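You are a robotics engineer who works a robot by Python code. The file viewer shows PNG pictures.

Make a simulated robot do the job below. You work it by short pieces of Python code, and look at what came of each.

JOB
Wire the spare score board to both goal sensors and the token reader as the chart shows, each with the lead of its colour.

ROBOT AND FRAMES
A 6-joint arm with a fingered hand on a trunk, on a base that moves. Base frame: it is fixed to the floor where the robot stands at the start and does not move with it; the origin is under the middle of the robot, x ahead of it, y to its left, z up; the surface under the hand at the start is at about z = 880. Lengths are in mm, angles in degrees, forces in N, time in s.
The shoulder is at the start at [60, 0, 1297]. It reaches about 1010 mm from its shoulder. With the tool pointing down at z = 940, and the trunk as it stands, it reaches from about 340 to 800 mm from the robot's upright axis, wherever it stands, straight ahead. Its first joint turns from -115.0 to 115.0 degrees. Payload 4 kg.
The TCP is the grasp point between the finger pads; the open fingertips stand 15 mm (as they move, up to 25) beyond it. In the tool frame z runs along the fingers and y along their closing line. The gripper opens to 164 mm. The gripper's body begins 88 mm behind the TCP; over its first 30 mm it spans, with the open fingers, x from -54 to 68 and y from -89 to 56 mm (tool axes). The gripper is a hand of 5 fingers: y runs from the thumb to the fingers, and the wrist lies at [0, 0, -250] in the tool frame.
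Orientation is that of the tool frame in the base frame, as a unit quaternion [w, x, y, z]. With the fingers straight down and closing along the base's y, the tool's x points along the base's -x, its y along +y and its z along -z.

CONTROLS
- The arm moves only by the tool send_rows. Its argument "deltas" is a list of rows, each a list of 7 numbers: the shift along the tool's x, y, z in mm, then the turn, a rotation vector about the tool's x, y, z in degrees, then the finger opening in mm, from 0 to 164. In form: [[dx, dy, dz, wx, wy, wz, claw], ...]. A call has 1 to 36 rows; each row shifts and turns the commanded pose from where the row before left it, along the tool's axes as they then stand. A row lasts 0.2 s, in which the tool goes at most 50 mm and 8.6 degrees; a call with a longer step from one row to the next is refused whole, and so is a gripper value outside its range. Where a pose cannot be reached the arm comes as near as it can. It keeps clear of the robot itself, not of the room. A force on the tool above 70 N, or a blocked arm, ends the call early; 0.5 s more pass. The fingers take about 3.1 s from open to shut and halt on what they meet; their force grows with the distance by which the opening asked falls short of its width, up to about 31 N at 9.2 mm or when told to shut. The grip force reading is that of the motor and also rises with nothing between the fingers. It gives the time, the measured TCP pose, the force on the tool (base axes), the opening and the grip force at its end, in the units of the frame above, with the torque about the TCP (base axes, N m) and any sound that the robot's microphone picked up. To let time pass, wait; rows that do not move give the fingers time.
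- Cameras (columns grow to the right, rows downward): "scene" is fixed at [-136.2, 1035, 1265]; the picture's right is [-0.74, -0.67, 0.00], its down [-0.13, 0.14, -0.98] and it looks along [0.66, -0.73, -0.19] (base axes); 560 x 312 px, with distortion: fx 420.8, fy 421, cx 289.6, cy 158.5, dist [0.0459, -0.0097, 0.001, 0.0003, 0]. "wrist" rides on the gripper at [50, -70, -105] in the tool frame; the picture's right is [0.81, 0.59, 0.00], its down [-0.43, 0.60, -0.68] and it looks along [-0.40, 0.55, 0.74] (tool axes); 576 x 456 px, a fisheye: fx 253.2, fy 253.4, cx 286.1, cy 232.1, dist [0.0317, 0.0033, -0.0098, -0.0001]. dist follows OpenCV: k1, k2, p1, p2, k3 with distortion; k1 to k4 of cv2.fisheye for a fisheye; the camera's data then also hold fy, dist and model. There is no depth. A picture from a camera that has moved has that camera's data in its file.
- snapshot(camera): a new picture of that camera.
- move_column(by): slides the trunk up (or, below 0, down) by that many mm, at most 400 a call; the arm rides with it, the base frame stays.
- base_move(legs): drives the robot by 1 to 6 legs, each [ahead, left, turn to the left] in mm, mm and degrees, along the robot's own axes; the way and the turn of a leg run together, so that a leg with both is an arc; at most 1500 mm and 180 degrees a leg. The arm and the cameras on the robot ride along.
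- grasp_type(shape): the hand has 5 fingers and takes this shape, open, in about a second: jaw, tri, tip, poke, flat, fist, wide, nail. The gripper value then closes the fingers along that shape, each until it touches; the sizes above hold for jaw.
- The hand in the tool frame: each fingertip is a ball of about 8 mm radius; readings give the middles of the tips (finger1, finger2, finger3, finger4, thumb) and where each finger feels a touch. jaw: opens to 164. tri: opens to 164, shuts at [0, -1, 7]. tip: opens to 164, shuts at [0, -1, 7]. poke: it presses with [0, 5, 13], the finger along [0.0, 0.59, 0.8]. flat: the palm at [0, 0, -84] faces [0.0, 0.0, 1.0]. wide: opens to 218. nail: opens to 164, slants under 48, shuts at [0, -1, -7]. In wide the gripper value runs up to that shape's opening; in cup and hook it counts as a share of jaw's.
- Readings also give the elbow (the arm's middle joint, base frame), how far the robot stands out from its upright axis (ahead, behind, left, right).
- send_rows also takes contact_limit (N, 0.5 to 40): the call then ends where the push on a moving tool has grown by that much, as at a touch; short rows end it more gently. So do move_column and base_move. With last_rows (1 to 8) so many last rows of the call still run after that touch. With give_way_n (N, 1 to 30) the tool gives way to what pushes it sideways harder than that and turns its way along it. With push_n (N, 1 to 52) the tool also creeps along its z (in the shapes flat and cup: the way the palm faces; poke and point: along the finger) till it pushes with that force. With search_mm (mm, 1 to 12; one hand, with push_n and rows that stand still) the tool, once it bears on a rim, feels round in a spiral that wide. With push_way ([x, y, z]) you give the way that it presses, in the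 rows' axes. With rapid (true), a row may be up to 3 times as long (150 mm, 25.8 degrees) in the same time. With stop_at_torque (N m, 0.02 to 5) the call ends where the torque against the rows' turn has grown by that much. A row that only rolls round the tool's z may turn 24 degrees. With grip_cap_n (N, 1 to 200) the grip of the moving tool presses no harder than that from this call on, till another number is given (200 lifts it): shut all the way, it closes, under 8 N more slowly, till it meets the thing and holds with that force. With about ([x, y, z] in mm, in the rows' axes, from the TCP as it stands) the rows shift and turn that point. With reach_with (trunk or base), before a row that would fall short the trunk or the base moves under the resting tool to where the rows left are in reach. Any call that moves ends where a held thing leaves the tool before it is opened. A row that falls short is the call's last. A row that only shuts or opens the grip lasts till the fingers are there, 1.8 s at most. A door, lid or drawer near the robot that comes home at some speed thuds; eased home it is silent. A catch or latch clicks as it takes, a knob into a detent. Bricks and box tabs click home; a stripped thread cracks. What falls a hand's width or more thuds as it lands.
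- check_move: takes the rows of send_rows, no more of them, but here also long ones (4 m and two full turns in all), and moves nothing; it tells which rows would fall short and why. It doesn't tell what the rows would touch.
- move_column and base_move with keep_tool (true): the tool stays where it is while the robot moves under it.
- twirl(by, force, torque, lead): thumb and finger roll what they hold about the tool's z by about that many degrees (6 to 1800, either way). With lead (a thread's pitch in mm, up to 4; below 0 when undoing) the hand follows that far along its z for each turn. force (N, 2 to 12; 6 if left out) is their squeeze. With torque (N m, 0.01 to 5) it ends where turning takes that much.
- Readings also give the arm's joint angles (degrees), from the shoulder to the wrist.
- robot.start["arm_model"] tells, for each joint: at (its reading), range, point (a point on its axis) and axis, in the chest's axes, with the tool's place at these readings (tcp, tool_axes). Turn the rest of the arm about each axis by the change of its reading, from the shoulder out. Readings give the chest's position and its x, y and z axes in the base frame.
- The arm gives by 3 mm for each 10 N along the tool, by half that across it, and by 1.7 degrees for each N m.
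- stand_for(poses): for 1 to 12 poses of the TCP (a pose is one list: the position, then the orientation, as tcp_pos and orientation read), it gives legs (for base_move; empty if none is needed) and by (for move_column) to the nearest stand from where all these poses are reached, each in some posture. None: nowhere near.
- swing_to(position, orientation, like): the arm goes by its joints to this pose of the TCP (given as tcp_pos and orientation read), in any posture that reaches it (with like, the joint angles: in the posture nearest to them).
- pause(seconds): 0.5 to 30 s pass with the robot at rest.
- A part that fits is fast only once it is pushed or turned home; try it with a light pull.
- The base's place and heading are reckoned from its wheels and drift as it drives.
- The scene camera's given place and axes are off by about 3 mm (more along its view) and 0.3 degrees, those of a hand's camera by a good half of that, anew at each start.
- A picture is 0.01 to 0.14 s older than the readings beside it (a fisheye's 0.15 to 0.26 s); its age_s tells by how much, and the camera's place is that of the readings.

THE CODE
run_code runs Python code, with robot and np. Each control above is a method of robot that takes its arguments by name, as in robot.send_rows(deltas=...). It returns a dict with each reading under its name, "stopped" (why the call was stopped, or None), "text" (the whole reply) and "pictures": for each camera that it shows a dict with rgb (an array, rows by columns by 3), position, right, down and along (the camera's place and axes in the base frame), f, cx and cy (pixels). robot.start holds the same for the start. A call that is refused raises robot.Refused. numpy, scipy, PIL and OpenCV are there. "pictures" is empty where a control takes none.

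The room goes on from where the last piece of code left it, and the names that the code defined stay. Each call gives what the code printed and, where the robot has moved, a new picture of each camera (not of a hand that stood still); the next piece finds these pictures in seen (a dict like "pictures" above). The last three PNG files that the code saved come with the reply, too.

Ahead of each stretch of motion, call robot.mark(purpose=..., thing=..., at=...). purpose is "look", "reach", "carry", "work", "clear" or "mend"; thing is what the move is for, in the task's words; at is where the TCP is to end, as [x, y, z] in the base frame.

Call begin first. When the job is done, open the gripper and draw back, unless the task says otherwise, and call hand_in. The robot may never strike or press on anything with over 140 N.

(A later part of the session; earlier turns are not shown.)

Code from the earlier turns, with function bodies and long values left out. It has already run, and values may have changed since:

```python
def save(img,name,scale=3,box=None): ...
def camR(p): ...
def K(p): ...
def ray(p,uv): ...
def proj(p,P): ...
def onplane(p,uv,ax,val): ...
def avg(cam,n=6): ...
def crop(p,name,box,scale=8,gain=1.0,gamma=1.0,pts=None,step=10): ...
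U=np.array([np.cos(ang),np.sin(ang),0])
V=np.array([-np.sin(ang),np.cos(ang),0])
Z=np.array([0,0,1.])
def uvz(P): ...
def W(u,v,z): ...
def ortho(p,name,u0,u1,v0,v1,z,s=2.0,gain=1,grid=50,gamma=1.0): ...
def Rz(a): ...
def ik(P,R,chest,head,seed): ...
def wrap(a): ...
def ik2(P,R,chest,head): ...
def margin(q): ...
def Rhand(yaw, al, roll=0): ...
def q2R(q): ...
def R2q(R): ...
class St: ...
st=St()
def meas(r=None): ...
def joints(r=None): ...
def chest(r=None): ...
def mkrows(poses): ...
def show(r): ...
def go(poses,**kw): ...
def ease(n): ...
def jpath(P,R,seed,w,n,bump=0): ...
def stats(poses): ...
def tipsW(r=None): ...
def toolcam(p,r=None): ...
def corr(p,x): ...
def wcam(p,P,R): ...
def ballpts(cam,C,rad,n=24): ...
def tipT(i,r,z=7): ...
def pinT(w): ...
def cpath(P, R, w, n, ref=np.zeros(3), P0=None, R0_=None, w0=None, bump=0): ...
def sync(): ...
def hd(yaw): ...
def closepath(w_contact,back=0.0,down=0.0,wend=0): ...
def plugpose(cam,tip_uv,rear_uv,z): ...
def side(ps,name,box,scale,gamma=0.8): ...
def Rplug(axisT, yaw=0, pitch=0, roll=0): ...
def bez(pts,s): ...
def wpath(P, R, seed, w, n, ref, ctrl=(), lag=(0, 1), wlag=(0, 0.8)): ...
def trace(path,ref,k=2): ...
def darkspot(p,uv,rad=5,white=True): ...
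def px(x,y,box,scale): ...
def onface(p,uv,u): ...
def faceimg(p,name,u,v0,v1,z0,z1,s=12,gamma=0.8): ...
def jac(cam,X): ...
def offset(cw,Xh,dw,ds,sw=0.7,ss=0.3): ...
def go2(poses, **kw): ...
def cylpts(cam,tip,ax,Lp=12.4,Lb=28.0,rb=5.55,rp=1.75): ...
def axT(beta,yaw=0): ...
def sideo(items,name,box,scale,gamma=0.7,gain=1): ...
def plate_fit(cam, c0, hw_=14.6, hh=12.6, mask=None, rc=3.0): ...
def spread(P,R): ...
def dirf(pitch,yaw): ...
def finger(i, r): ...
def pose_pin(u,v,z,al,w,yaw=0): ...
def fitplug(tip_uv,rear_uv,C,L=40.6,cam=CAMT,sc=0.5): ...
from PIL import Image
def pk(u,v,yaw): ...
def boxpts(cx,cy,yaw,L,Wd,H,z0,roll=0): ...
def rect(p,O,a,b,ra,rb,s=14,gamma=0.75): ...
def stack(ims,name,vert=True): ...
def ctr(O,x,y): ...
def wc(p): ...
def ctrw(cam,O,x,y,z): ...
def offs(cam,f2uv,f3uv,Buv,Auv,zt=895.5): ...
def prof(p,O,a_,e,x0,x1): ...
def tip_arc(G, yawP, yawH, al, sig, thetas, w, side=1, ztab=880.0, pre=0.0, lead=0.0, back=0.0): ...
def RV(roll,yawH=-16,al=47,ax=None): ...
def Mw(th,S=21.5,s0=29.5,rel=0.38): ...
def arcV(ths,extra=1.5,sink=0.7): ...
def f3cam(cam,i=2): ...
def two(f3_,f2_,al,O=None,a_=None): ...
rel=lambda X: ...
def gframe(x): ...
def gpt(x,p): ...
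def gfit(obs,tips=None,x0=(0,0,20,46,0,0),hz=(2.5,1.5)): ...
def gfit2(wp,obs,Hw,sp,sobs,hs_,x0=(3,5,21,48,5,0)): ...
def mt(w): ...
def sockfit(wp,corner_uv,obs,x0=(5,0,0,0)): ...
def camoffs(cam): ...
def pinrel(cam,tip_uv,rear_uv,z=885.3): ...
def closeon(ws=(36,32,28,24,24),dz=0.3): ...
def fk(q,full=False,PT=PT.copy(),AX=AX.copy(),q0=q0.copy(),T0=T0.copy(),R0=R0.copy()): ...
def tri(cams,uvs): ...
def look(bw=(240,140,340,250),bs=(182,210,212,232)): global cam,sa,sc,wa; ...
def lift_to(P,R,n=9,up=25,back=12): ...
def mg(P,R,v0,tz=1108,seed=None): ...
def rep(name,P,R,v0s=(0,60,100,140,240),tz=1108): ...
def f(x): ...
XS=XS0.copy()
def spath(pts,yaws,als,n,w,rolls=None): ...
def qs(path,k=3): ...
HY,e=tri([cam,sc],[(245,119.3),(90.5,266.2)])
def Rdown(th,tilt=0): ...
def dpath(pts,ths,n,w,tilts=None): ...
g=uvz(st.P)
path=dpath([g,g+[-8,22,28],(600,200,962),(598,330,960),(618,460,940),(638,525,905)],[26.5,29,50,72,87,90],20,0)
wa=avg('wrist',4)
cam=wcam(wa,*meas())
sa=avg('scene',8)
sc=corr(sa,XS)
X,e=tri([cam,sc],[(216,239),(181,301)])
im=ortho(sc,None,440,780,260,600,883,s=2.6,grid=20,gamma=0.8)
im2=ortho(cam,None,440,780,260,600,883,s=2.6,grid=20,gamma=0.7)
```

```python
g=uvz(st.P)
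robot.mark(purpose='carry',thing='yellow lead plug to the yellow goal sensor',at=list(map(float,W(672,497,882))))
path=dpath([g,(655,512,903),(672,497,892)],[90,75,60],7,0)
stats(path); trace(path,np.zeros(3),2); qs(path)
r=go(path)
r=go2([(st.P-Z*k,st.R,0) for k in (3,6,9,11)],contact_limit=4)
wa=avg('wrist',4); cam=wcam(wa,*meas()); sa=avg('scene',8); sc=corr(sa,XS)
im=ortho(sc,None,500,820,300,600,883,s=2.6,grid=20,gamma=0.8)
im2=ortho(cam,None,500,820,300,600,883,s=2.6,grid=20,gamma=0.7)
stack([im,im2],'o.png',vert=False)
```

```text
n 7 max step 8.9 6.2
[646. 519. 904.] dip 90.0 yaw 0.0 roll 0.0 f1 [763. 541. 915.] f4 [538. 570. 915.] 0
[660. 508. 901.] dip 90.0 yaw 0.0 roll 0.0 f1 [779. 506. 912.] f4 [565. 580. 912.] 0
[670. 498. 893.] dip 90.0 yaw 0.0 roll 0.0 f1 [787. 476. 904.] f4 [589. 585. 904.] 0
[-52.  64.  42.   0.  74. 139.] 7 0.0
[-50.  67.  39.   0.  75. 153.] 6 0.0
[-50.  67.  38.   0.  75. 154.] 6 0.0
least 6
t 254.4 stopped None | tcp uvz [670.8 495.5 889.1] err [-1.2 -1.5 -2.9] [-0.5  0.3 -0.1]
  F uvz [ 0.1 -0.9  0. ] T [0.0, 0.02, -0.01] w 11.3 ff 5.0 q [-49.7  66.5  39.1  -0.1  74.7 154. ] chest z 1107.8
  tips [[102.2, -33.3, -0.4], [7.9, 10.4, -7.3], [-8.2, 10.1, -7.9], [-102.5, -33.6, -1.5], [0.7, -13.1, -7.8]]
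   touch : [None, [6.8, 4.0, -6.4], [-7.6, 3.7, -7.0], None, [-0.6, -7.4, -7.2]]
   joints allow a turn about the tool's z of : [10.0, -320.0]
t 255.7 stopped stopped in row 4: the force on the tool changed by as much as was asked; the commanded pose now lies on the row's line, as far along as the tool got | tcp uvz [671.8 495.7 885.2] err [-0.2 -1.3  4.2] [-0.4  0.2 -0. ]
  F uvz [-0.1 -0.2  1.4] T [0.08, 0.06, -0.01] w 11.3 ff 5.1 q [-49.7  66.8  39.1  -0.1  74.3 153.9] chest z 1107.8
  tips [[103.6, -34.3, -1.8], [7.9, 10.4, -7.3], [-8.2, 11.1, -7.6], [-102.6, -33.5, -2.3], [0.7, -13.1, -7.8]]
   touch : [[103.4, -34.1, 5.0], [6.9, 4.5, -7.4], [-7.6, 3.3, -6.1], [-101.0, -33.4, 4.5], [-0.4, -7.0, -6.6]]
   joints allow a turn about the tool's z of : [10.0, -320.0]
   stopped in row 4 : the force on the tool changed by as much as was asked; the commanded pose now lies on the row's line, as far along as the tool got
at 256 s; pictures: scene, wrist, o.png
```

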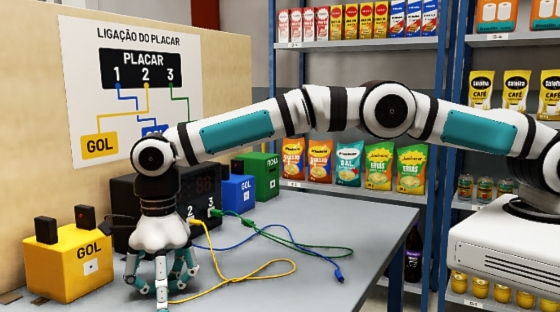

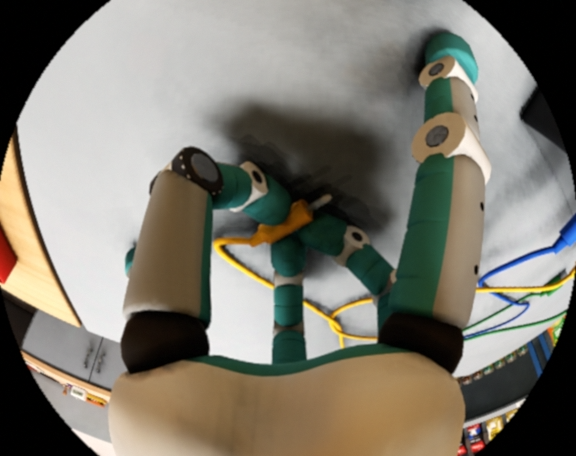

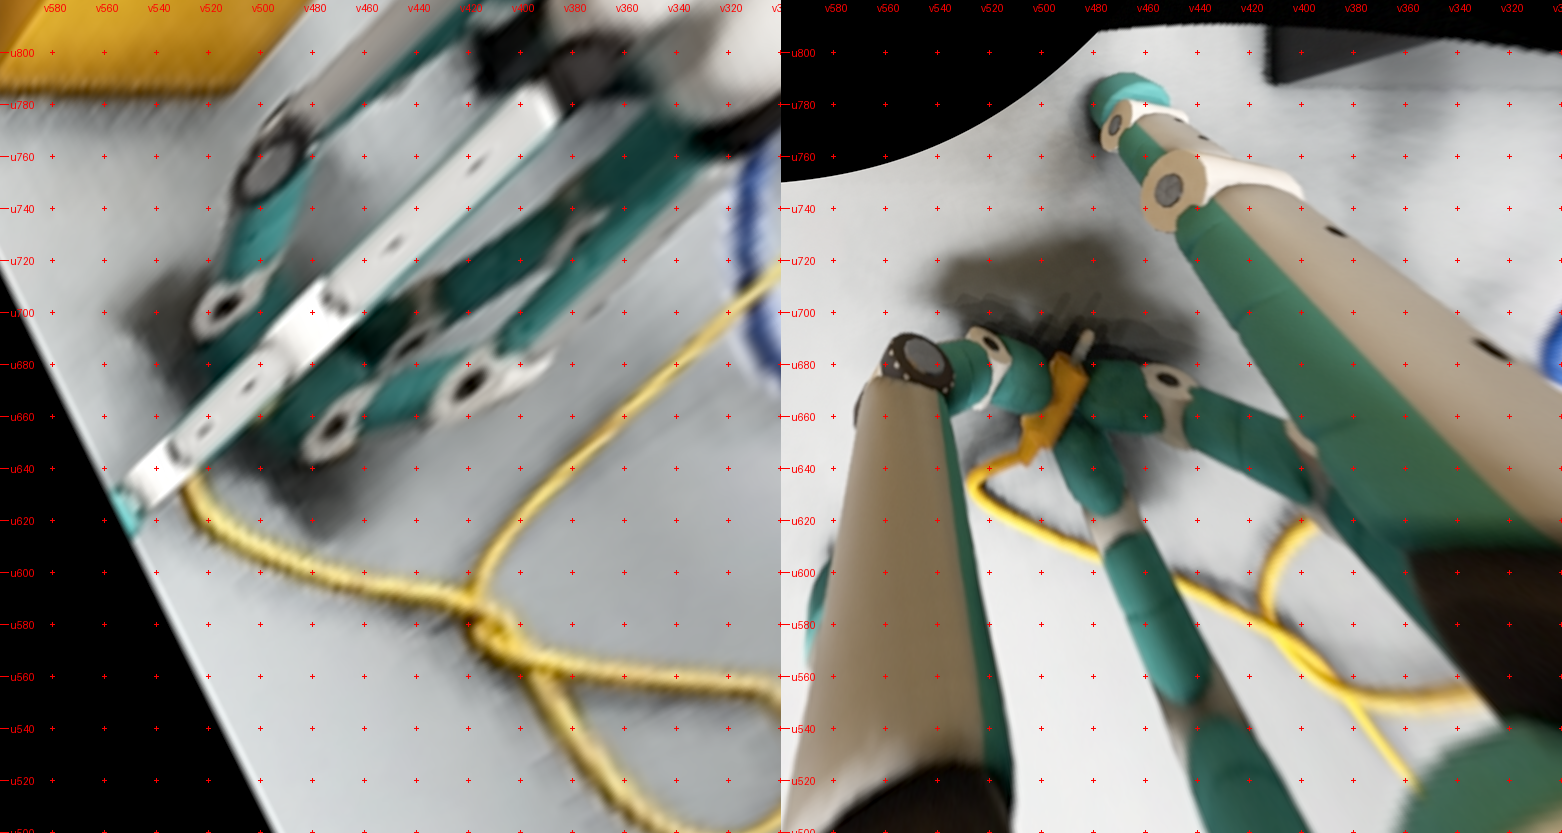

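```python
robot.mark(purpose='clear',thing='free plug of the yellow lead',at=list(map(float,st.P+Z*45)))
P=st.P.copy(); R=st.R
r=go([(P-Z*1.5,R,0),(P-Z*3,R,15),(P-Z*3,R,22),(P-Z*1,R,30),(P+Z*8,R,34),(P+W(-4,0,22),R,36),(P+W(-10,0,40),R,36)])
wa=avg('wrist',4); cam=wcam(wa,*meas()); sa=avg('scene',8); sc=corr(sa,XS)
im=ortho(sc,None,540,780,380,600,885,s=3.6,grid=20,gamma=0.8)
im2=ortho(cam,None,540,780,380,600,885,s=3.6,grid=20,gamma=0.7)
stack([im,im2],'o.png',vert=False)
```

```text
t 258.1 stopped None | tcp uvz [661.5 495.4 924.1] err [-0.5 -1.6 -4. ] [-0.2  0.3 -0. ]
  F uvz [-0.7 -0.9  0. ] T [0.03, -0.01, 0.0] w 36.4 ff 0.0 q [-50.1  61.7  42.9   0.   75.5 154.3] chest z 1107.8
  tips [[110.7, -36.0, -10.0], [15.4, 21.2, -7.5], [-16.0, 20.5, -8.2], [-110.9, -36.4, -10.4], [-0.2, -26.3, -8.4]]
   joints allow a turn about the tool's z of : [10.0, -320.0]
at 258 s; pictures: scene, wrist, o.png
```

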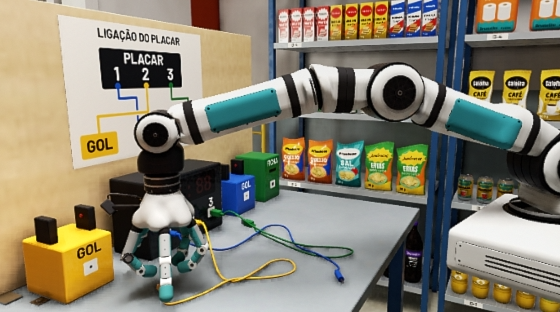

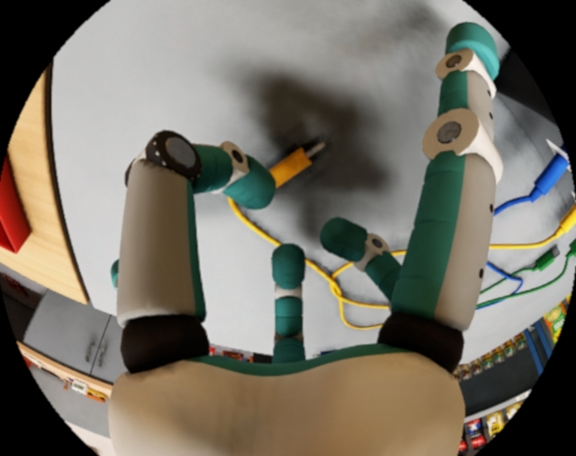

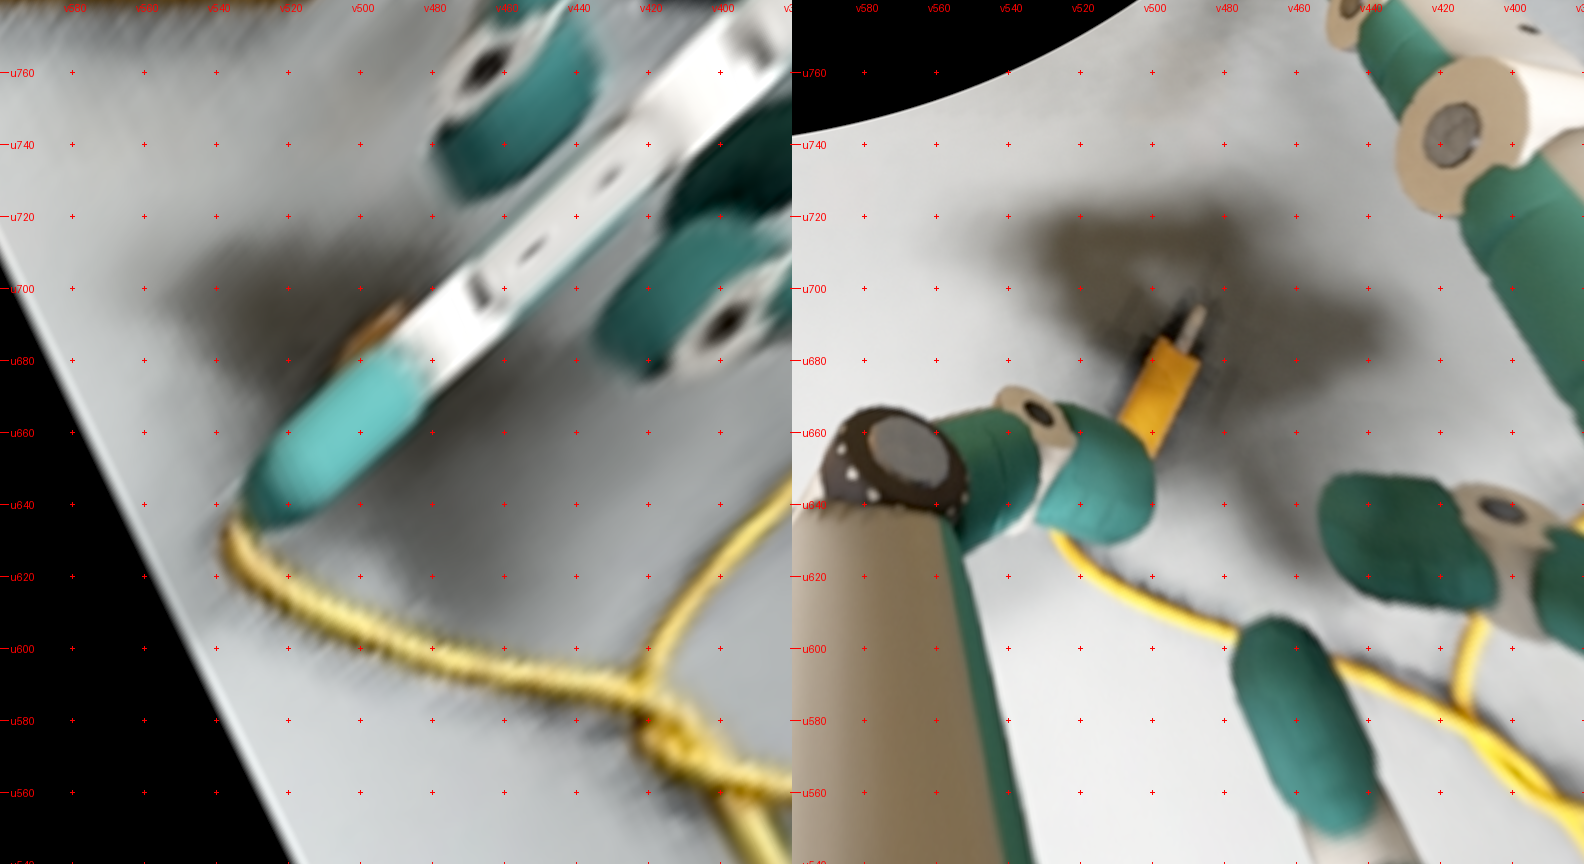

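```python
tip,fr,yaw=plugpose(cam,(324.5,143.5),(307.5,154.5),885.3)
a_=hd(-27); rearY=tip-a_*40.6; print(uvz(rearY))
g=uvz(rearY+a_*1)
P,R,_=pose_pin(g[0],g[1],905,44.5,42,-23)
w_save=st.w; st.w=164
path=wpath(P,R,np.array([-65,55,65,120,-50,95.]),42,22,pinT(42),ctrl=[W(650,470,1010),W(640,515,1000)],wlag=(0,0.62))
st.w=w_save
stats(path); trace(path,pinT(42),1)
```

```text
tip [694.7 485.8 885.3] rear [683.6 491.8 885.3] yaw -28.4 len 12.6
[658.53677174 504.22745747 885.3       ]
q [-50.  62.  42.   0.  76. 154.] -> [-63.  52.  72. 124. -54. 104.] margin 27 0.0
least margin 6
n 22 max step 12.2 8.0
[650. 477. 923.] dip 89.0 yaw 92.0 roll -0.0 f1 [778. 472. 940.] f4 [583. 585. 942.] 163
[650. 476. 927.] dip 87.0 yaw 91.0 roll -2.0 f1 [778. 470. 944.] f4 [584. 585. 951.] 160
[650. 476. 934.] dip 83.0 yaw 89.0 roll -3.0 f1 [778. 466. 951.] f4 [585. 584. 965.] 154
[650. 476. 942.] dip 78.0 yaw 85.0 roll -6.0 f1 [777. 460. 960.] f4 [588. 582. 982.] 147
[650. 477. 952.] dip 72.0 yaw 81.0 roll -8.0 f1 [776. 453. 970.] f4 [ 592.  581. 1003.] 137
[649. 478. 962.] dip 65.0 yaw 76.0 roll -11.0 f1 [773. 443. 980.] f4 [ 597.  580. 1023.] 125
[649. 480. 970.] dip 59.0 yaw 70.0 roll -13.0 f1 [768. 433. 989.] f4 [ 603.  579. 1039.] 113
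[648. 483. 976.] dip 53.0 yaw 64.0 roll -14.0 f1 [762. 424. 996.] f4 [ 608.  580. 1051.] 101
[648. 485. 980.] dip 49.0 yaw 58.0 roll -15.0 f1 [ 754.  415. 1002.] f4 [ 613.  582. 1059.] 89
[648. 489. 982.] dip 46.0 yaw 51.0 roll -15.0 f1 [ 745.  407. 1005.] f4 [ 619.  585. 1063.] 78
[647. 492. 982.] dip 43.0 yaw 44.0 roll -14.0 f1 [ 735.  400. 1007.] f4 [ 625.  590. 1064.] 66
[648. 495. 980.] dip 41.0 yaw 37.0 roll -14.0 f1 [ 725.  395. 1008.] f4 [ 632.  594. 1061.] 54
[648. 498. 976.] dip 40.0 yaw 30.0 roll -12.0 f1 [ 713.  391. 1007.] f4 [ 640.  600. 1056.] 42
[649. 501. 969.] dip 39.0 yaw 23.0 roll -11.0 f1 [ 702.  388. 1005.] f4 [ 649.  604. 1047.] 42
[650. 503. 961.] dip 39.0 yaw 15.0 roll -9.0 f1 [ 690.  387. 1001.] f4 [ 661.  608. 1036.] 42
[651. 505. 951.] dip 40.0 yaw 7.0 roll -7.0 f1 [678. 386. 995.] f4 [ 674.  611. 1022.] 42
[653. 505. 939.] dip 40.0 yaw -2.0 roll -5.0 f1 [666. 386. 987.] f4 [ 689.  610. 1006.] 42
[655. 506. 928.] dip 41.0 yaw -9.0 roll -3.0 f1 [657. 387. 979.] f4 [704. 608. 991.] 42
[657. 505. 919.] dip 43.0 yaw -15.0 roll -2.0 f1 [650. 387. 972.] f4 [715. 604. 978.] 42
[658. 504. 911.] dip 44.0 yaw -19.0 roll -1.0 f1 [646. 388. 966.] f4 [724. 600. 969.] 42
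[659. 504. 907.] dip 44.0 yaw -22.0 roll -0.0 f1 [643. 388. 962.] f4 [729. 597. 963.] 42
[659. 504. 905.] dip 45.0 yaw -23.0 roll -0.0 f1 [642. 388. 961.] f4 [731. 596. 961.] 42
at 258 s; pictures: none, as the robot has not moved
```

```python
robot.mark(purpose='reach',thing='free plug of the yellow lead',at=list(map(float,pose_pin(664,501,889,44.5,40,-23)[0])))
r=robot.grasp_type(shape='tri'); st.r=r; st.w=164.
r=go(path,grip_cap_n=200)
wa=avg('wrist',6); cam=wcam(wa,*meas())
crop(wa,'w.png',(250,160,390,300),scale=7,gamma=0.7)
print([uvz(t).round(1) for t in tipsW()])
```

```text
t 264.0 stopped None | tcp uvz [669.4 499.3 923.9] err [-0.6 -0.  -2.7] [-0.4 -0.1  0. ]
  F uvz [0.1 0.6 1.1] T [0.02, -0.02, -0.01] w 41.9 ff 0.0 q [-63.1  52.1  71.8 123.7 -54.  104.5] chest z 1107.8
  tips [[112.1, -37.3, -11.2], [17.2, 22.7, 5.7], [-17.2, 23.1, 5.9], [-113.8, -36.6, -11.1], [-0.1, -29.2, 7.1]]
   joints allow a turn about the tool's z of : [60.0, -270.0]
[array([642.4, 389.2, 959.2]), array([651.7, 487.9, 903.8]), array([665. , 519.6, 903.1]), array([730.2, 597.4, 957. ]), array([692.9, 489.5, 939.8])]
at 264 s; pictures: scene, wrist, w.png
```

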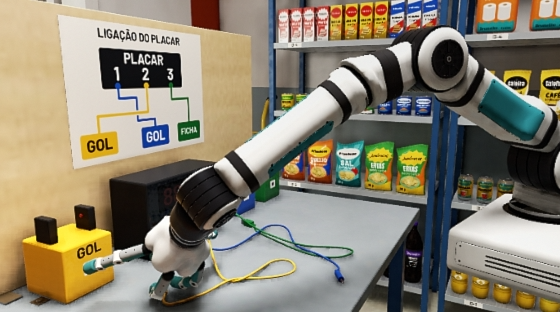

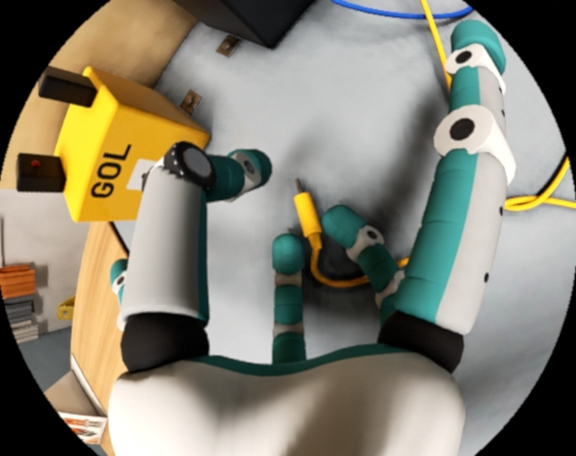

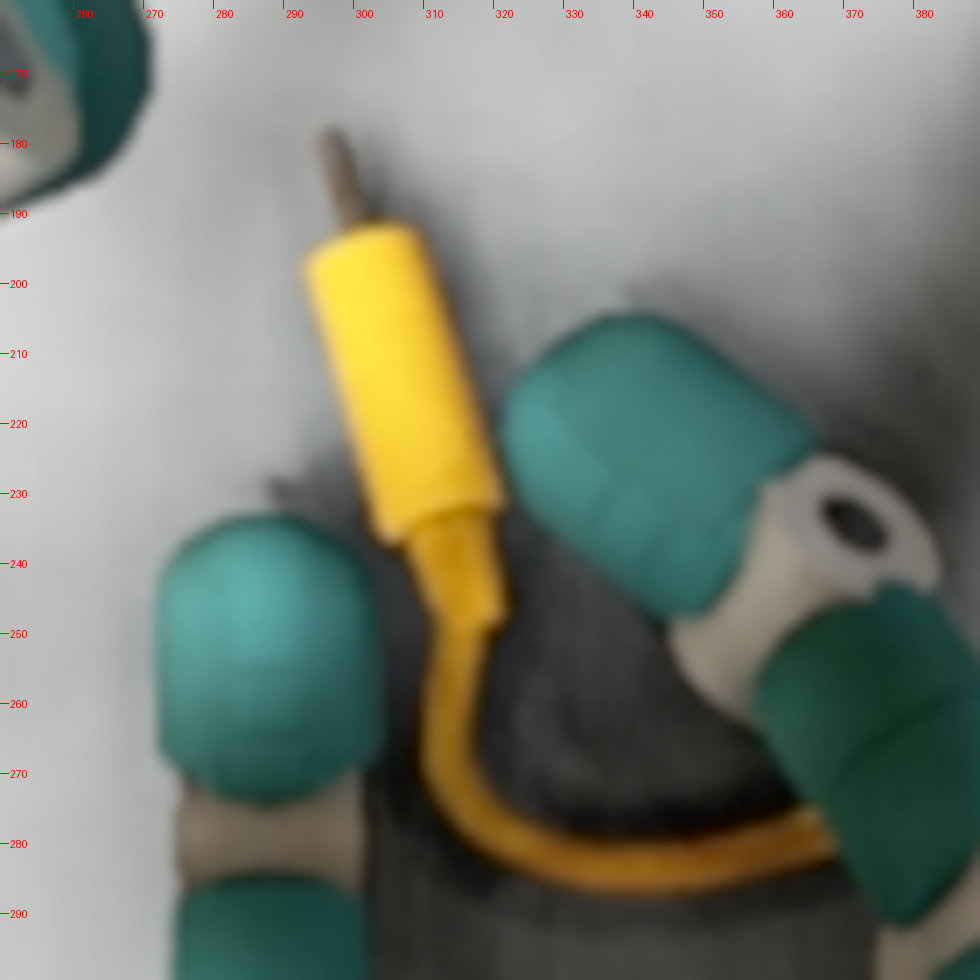

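```python
ah,lf,yaw=pinrel(cam,(296.7,179),(312.6,233.3)); a_=hd(yaw); b_=np.cross(Z,a_)
G=st.P+st.R@pinT(42)+a_*(6-ah)-b_*lf; R=Rhand(-26,44.5)
path=cpath(G-Z*9-R@pinT(39),R,39,4,ref=pinT(39))
r=go(path)
wa=avg('wrist',6); cam=wcam(wa,*meas())
crop(wa,'w.png',(250,160,390,300),scale=7,gamma=0.7)
print([uvz(t).round(1) for t in tipsW()])
```

```text
tip [695.1 485.1 885.3] rear [662.  506.3 885.3] yaw -32.6 len 39.3
pinch ahead of rear -1.7 left -5.0 z 902.2
t 265.1 stopped None | tcp uvz [677.6 498.6 914.2] err [-0.5 -0.6 -2.6] [-0.4  0.3  0.2]
  F uvz [-0.4  0.1 -0.5] T [-0.03, 0.01, -0.01] w 38.7 ff 0.0 q [-62.8  55.2  67.4 125.3 -56.4 104.4] chest z 1107.8
  tips [[113.1, -36.3, -10.5], [16.7, 22.5, 7.7], [-16.1, 21.7, 7.2], [-113.8, -36.6, -11.1], [-0.3, -27.4, 5.1]]
   joints allow a turn about the tool's z of : [60.0, -270.0]
[array([644.8, 389.1, 948.2]), array([661. , 487.9, 892.9]), array([675.4, 517.4, 893.6]), array([743.3, 593.5, 947.2]), array([698.4, 489. , 930.1])]
at 265 s; pictures: scene, wrist, w.png
```

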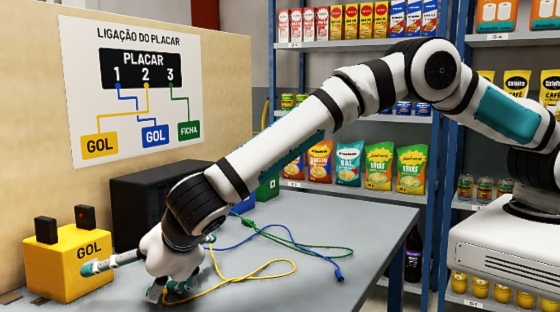

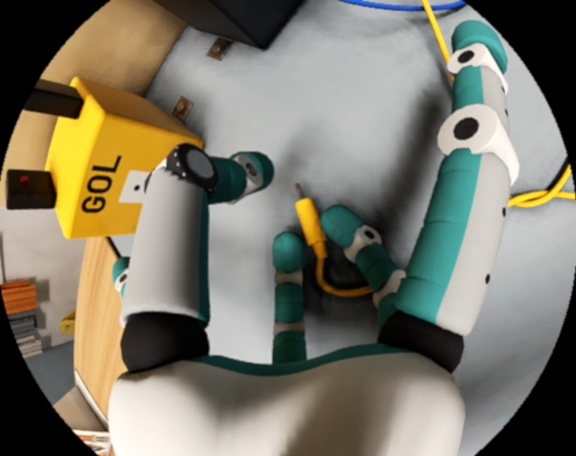

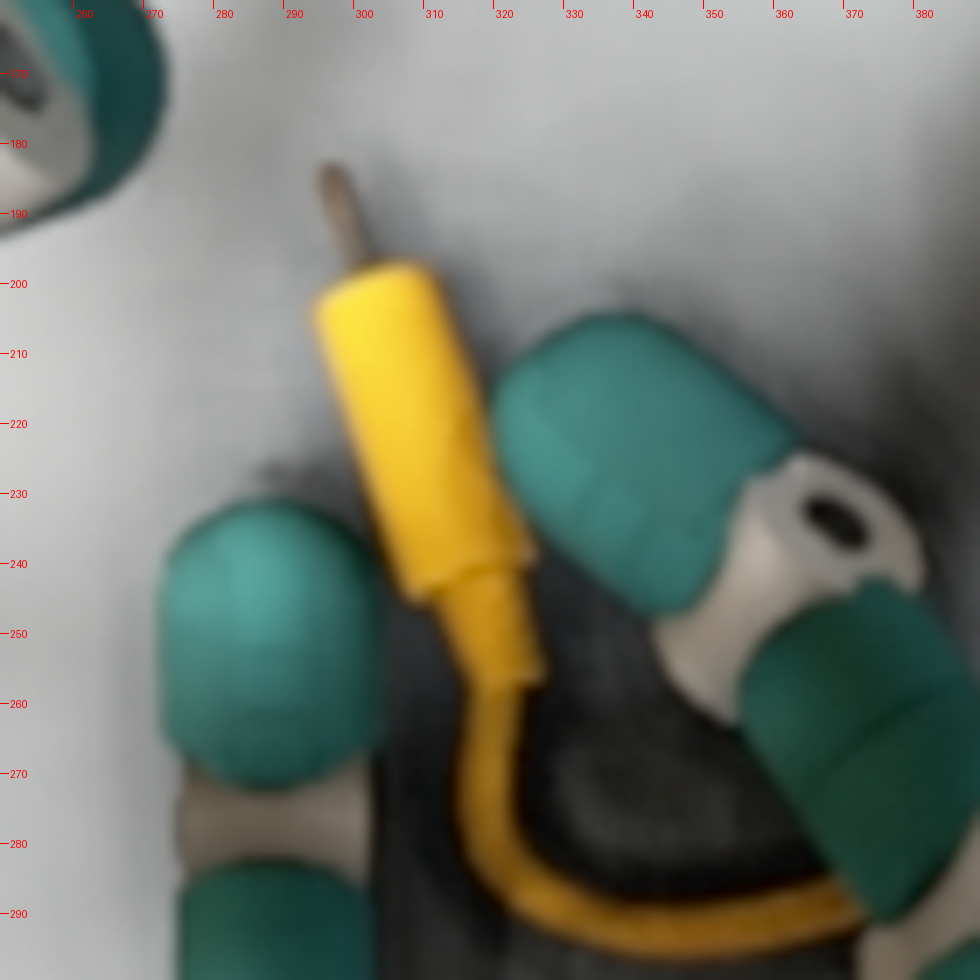

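```python
print(pinrel(cam,(296.7,183.5),(316.8,241.5)))
r=go2([(st.P-Z*k,st.R,39) for k in (2.2,4.2,6)],contact_limit=2.2)
print([uvz(t).round(1) for t in tipsW()])
r=closeon(ws=(35,31,28,25,22,22),dz=0.0)
wa=avg('wrist',6); cam=wcam(wa,*meas())
crop(wa,'w.png',(250,160,390,300),scale=7,gamma=0.7)
print([uvz(t).round(1) for t in tipsW()])
```

```text
tip [696.4 484.6 885.3] rear [662.8 506.  885.3] yaw -32.5 len 39.8
pinch ahead of rear 5.4 left -0.7 z 893.5
(np.float64(5.358625139785699), np.float64(-0.6511099482957418), np.float64(-32.490373589713954))
t 266.5 stopped stopped in row 3: the force on the tool changed by as much as was asked; the commanded pose now lies on the row's line, as far along as the tool got | tcp uvz [678.3 499.  908.9] err [ 0.2 -0.1 -1.9] [-0.4  0.3  0.2]
  F uvz [ 0.6 -0.1  0.1] T [0.0, 0.01, -0.03] w 39.7 ff 0.1 q [-62.7  55.7  67.3 125.  -56.  104.8] chest z 1107.8
  tips [[113.1, -36.3, -10.5], [16.2, 21.6, 5.1], [-15.3, 21.1, 4.8], [-113.8, -36.6, -11.1], [-0.3, -27.4, 5.1]]
   touch : [None, [15.7, 28.1, 11.3], [-14.7, 29.0, 10.9], None, None]
   joints allow a turn about the tool's z of : [60.0, -270.0]
   stopped in row 3 : the force on the tool changed by as much as was asked; the commanded pose now lies on the row's line, as far along as the tool got
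[array([645.4, 389.6, 942.9]), array([660.7, 489.4, 890.1]), array([674.6, 517.7, 890.4]), array([743.9, 594. , 941.9]), array([699.1, 489.5, 924.8])]
t 268.2 stopped None | tcp uvz [673.1 500.4 905.3] err [-0.6 -0.9 -1.3] [-0.3  0.2  0.3]
  F uvz [0.2 0.1 0.2] T [-0.02, 0.04, 0.0] w 31.7 ff 5.9 q [-63.1  55.6  68.2 124.7 -55.9 105.8] chest z 1107.8
  tips [[89.3, -29.4, 5.2], [13.2, 15.8, 5.2], [-12.1, 15.9, 4.7], [-93.2, -31.0, 3.9], [0.5, -18.2, 4.0]]
   touch : [None, [5.3, 15.9, 5.8], [-6.1, 16.7, 4.9], None, None]
   joints allow a turn about the tool's z of : [60.0, -270.0]
[array([656.3, 409.5, 923.1]), array([660.7, 491.6, 890.5]), array([671.3, 514.6, 890.6]), array([735.8, 573.8, 924.1]), array([687. , 493.2, 915.4])]
at 270 s; pictures: scene, wrist, w.png
```

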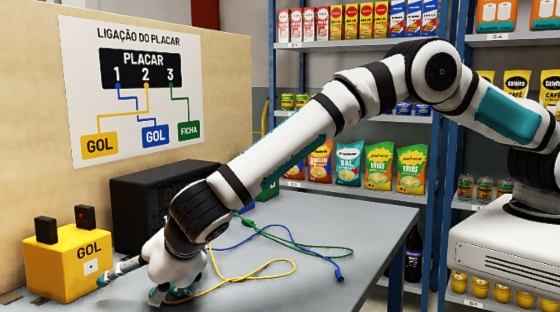

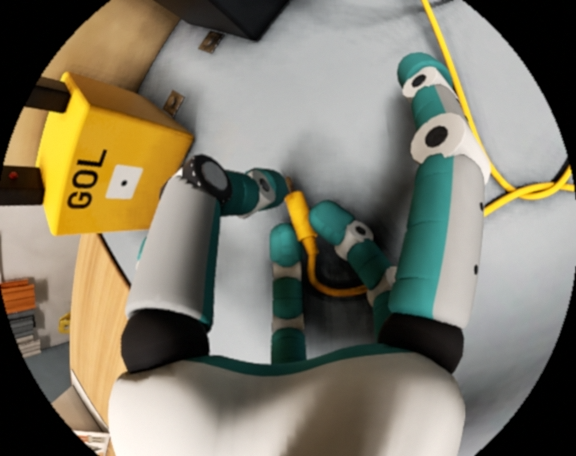

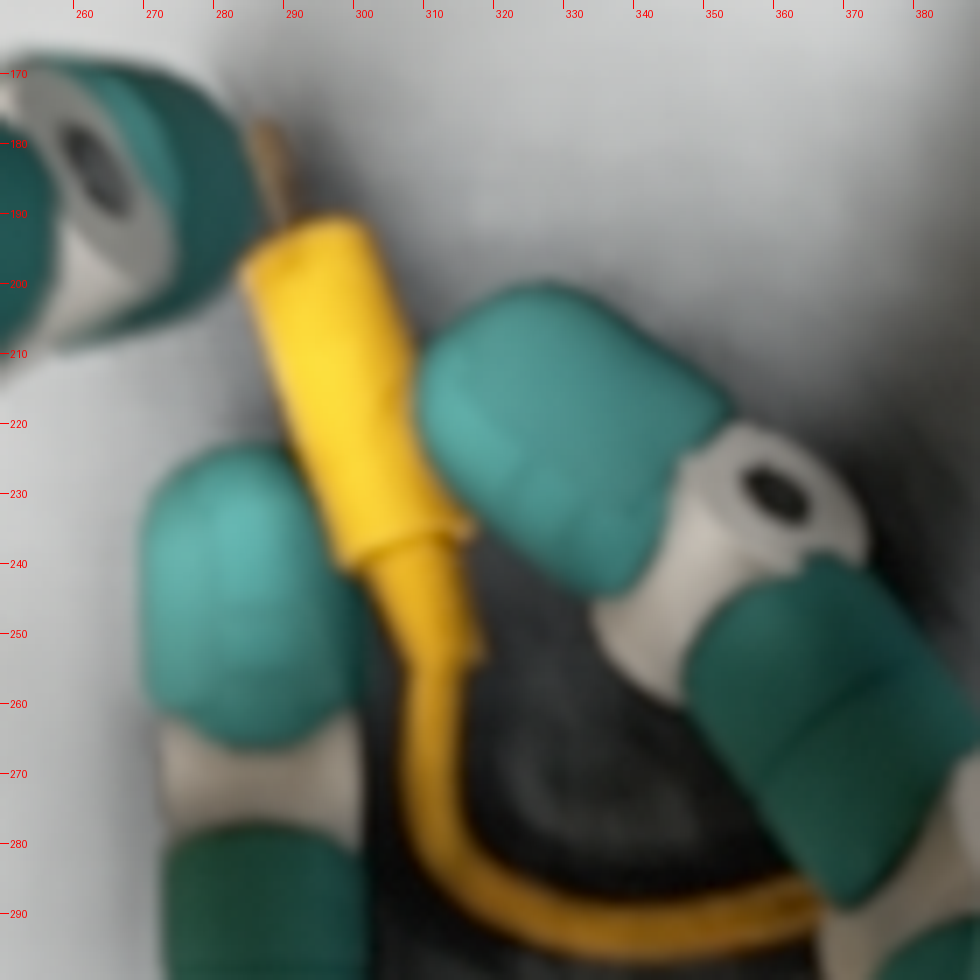

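```python
g=uvz(st.P+st.R@pinT(22)); print(g)
path=spath([g,g+[6,1,16],(705,533,926),(735,549,933),(748,551,934)],[-26,-24,-8,2,4],[44.5,44,41,39,38.5],11,22)
robot.mark(purpose='carry',thing='yellow lead plug to the yellow goal sensor',at=list(map(float,path[-1][0])))
stats(path); r=go(path)
look(bw=(230,130,350,260),bs=(80,250,125,285))
```

```text
[668.57727213 503.83271645 890.7       ]
n 11 max step 13.9 5.0
t 272.6 stopped None | tcp uvz [751.9 549.3 947.4] err [-0.2 -2.  -3. ] [-0.4  0.4 -0.4]
  F uvz [ 0.  -1.   0.2] T [-0.02, 0.03, -0.01] w 21.9 ff 0.1 q [-58.   54.   67.3 114.5 -32.4  88.3] chest z 1107.8
  tips [[113.1, -37.4, -11.4], [11.6, 14.9, 7.1], [-12.0, 15.2, 6.9], [-111.9, -37.5, -10.1], [0.7, -19.0, 7.6]]
   touch : [None, [6.1, 15.8, 7.9], [-5.8, 16.2, 6.6], None, None]
   joints allow a turn about the tool's z of : [80.0, -260.0]
[array([748.8, 537.4, 931.4]), array([747. , 561. , 931.2]), array([769.8, 549.8, 957.4])]
at 273 s; pictures: scene, wrist, w.png, s.png
```

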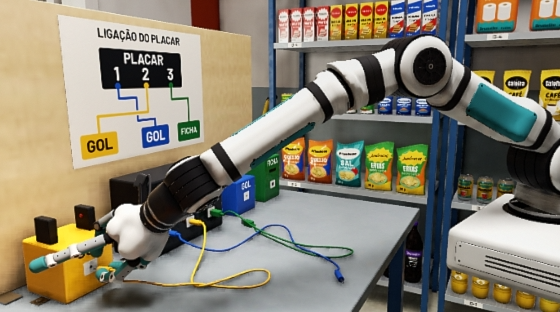

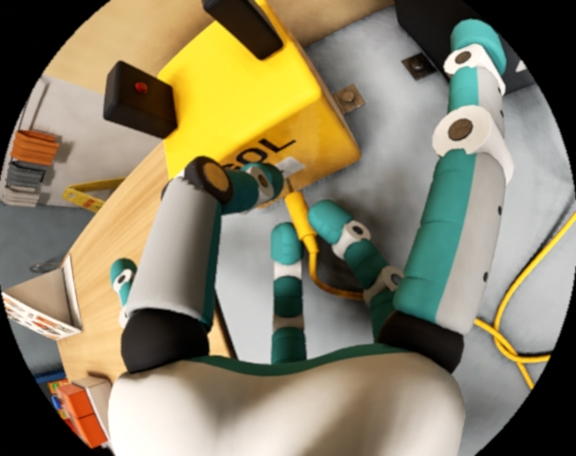

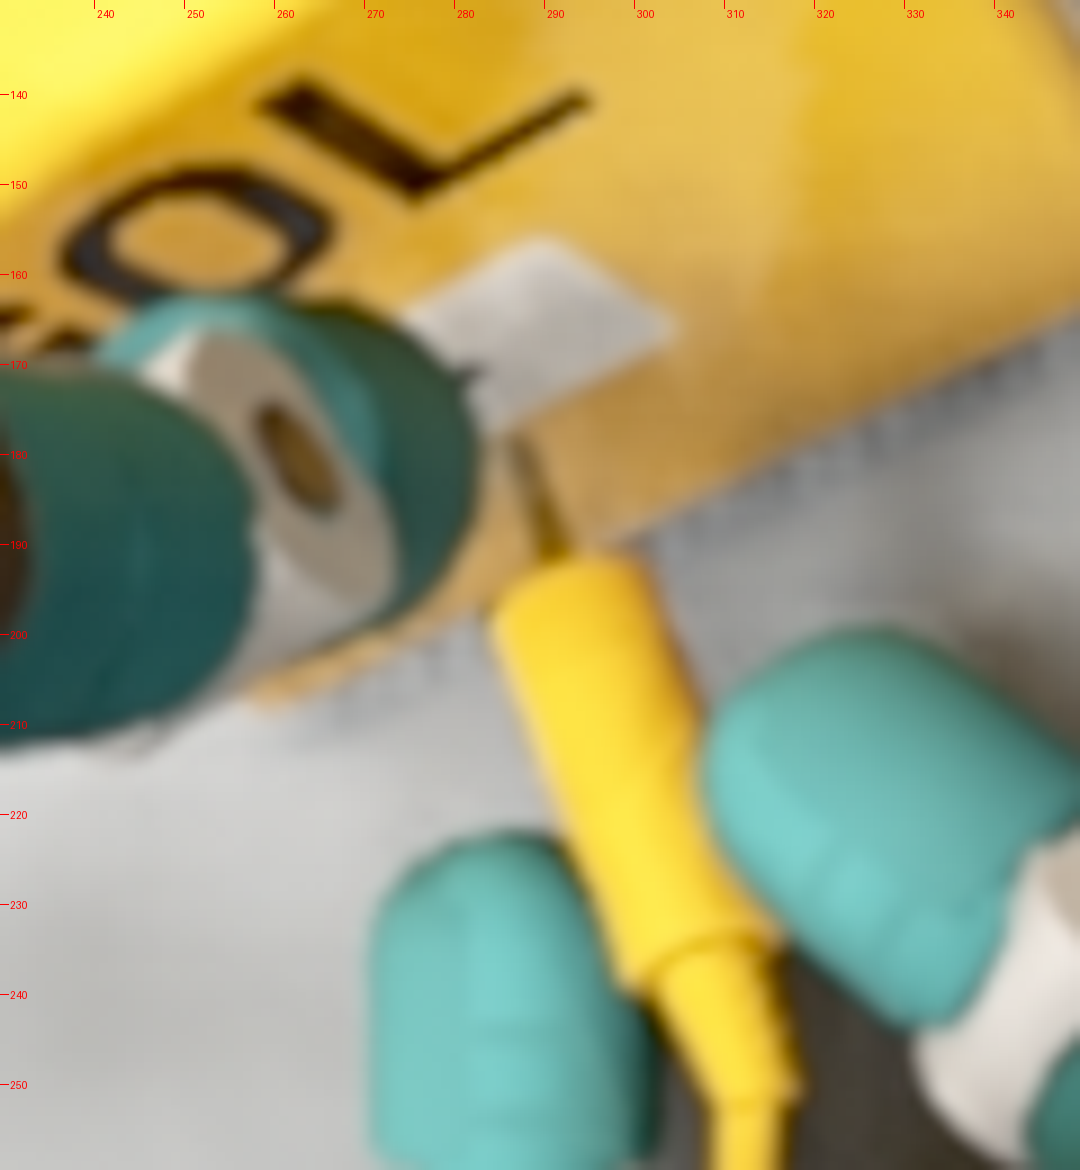

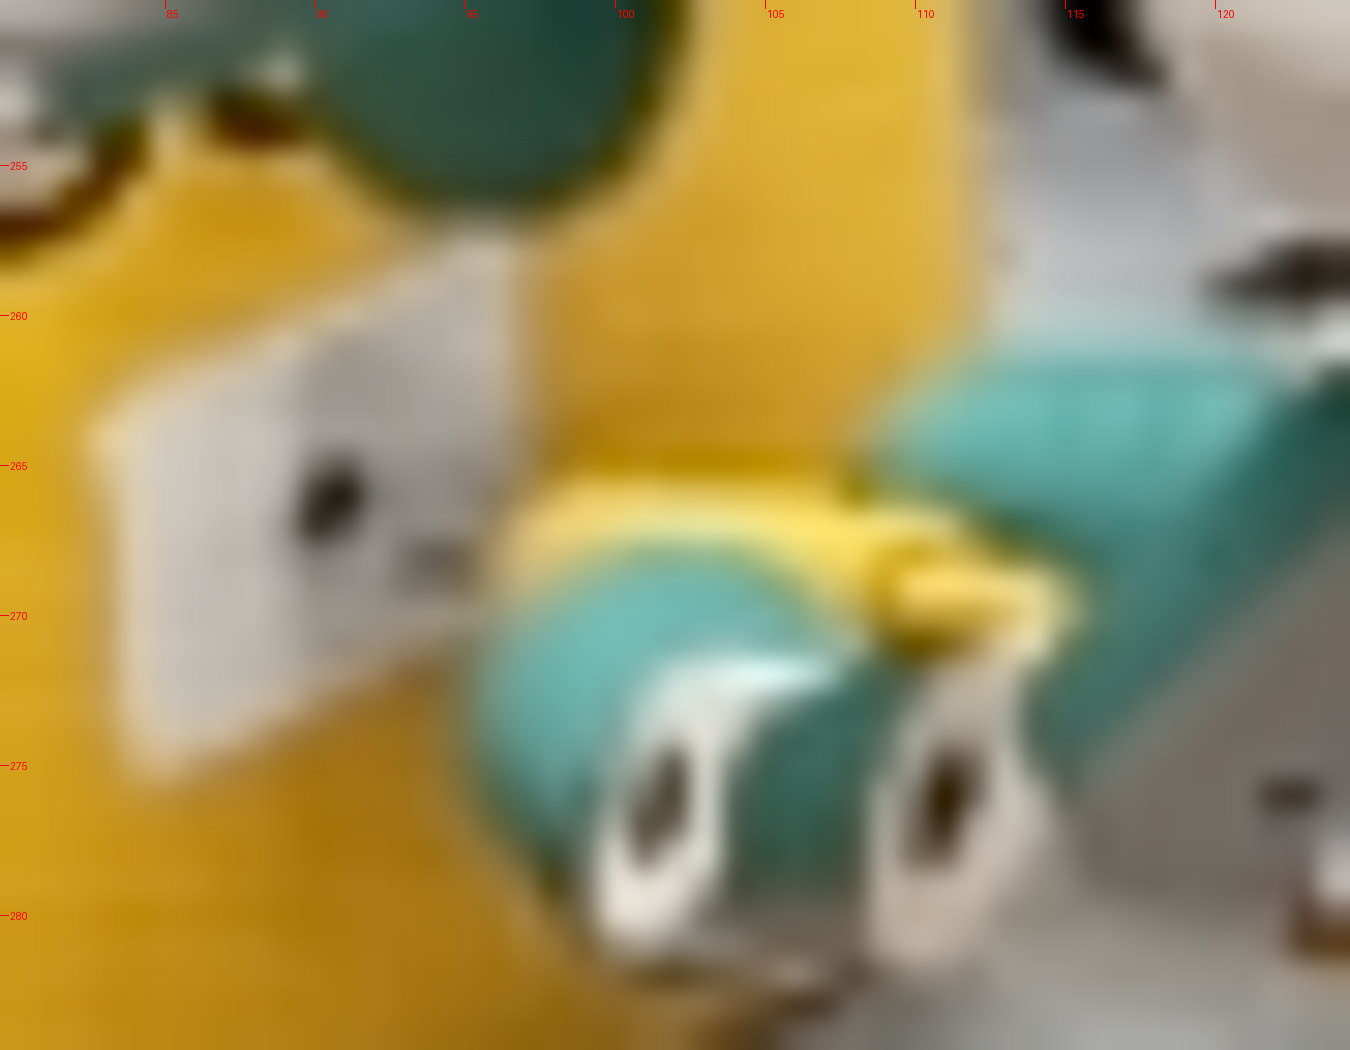

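```python
def servo(tipw,holew,tips,holes,X):
    J=np.vstack([np.array([(proj(c_,X+d)[0]-proj(c_,X)[0]) for d in (U,V,Z)]).T for c_ in (cam,sc)])
    b=np.r_[np.subtract(holew,tipw),np.subtract(holes,tips)]
    d=np.linalg.lstsq(J,b,rcond=None)[0]; print('delta',d.round(1),'res',(J@d-b).round(2)); print(J.round(2)); return d
d=servo((286.4,177.8),(279.5,172),(93,268),(90.5,266.2),HY)
T_,e=tri([cam,sc],[(286.4,177.8),(93,268)]); R_,e2=tri([cam,sc],[(307.7,236.5),(110,269)]); ax_=uvz(T_-R_); print(uvz(T_).round(1),e,uvz(R_).round(1),e2,'yaw',np.degrees(np.arctan2(ax_[1],ax_[0])).round(1),'pitch',np.degrees(np.arctan2(ax_[2],ax_[0])).round(1))
```

```text
delta [4.4 1.7 3.5] res [ 0.08  0.04 -0.2  -0.13]
[[-0.47 -1.26 -0.74]
 [-1.29  0.71 -0.39]
 [-0.39 -0.49 -0.04]
 [-0.11  0.22 -0.52]]
[784.  551.1 923.7] [array([-0.3, -0.2]), array([0.1, 0.1])] [742.1 549.4 929.7] [array([-1.4, -0.7]), array([0.5, 0.1])] yaw 2.3 pitch -8.1
at 273 s; pictures: none, as the robot has not moved
```

```python
Pm,Rm=meas(); tT=Rm.T@(T_-Pm); print(tT.round(1))
X=st.P+st.R@tT+W(2.4,1.7,3.5); R=Rhand(3,32.5)
robot.mark(purpose='work',thing='yellow lead plug into the yellow goal sensor',at=list(map(float,X+U*7-R@tT)))
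r=go(cpath(X-R@tT,R,22,3,ref=tT))
look(bw=(250,140,340,250),bs=(82,254,120,284))
```

```text
[ 0.1 -1.8 39.9]
t 273.7 stopped None | tcp uvz [752.1 552.8 947.2] err [-0.  -0.6 -3.2] [-0.1  0.4  0.1]
  F uvz [ 0.6 -0.5 -0.8] T [0.0, -0.03, 0.01] w 22.2 ff 0.1 q [-59.1  54.4  70.   98.7 -33.3 104.3] chest z 1107.8
  tips [[113.1, -37.4, -11.4], [11.6, 14.9, 7.1], [-11.5, 14.6, 6.0], [-111.9, -37.5, -10.1], [0.7, -19.0, 7.6]]
   touch : [None, [5.7, 15.7, 6.5], [-5.9, 15.9, 6.9], None, None]
   joints allow a turn about the tool's z of : [70.0, -270.0]
[array([750.6, 541.1, 930.8]), array([748.6, 564.1, 931.7]), array([768.9, 553. , 959. ])]
at 274 s; pictures: scene, wrist, w.png, s.png
```

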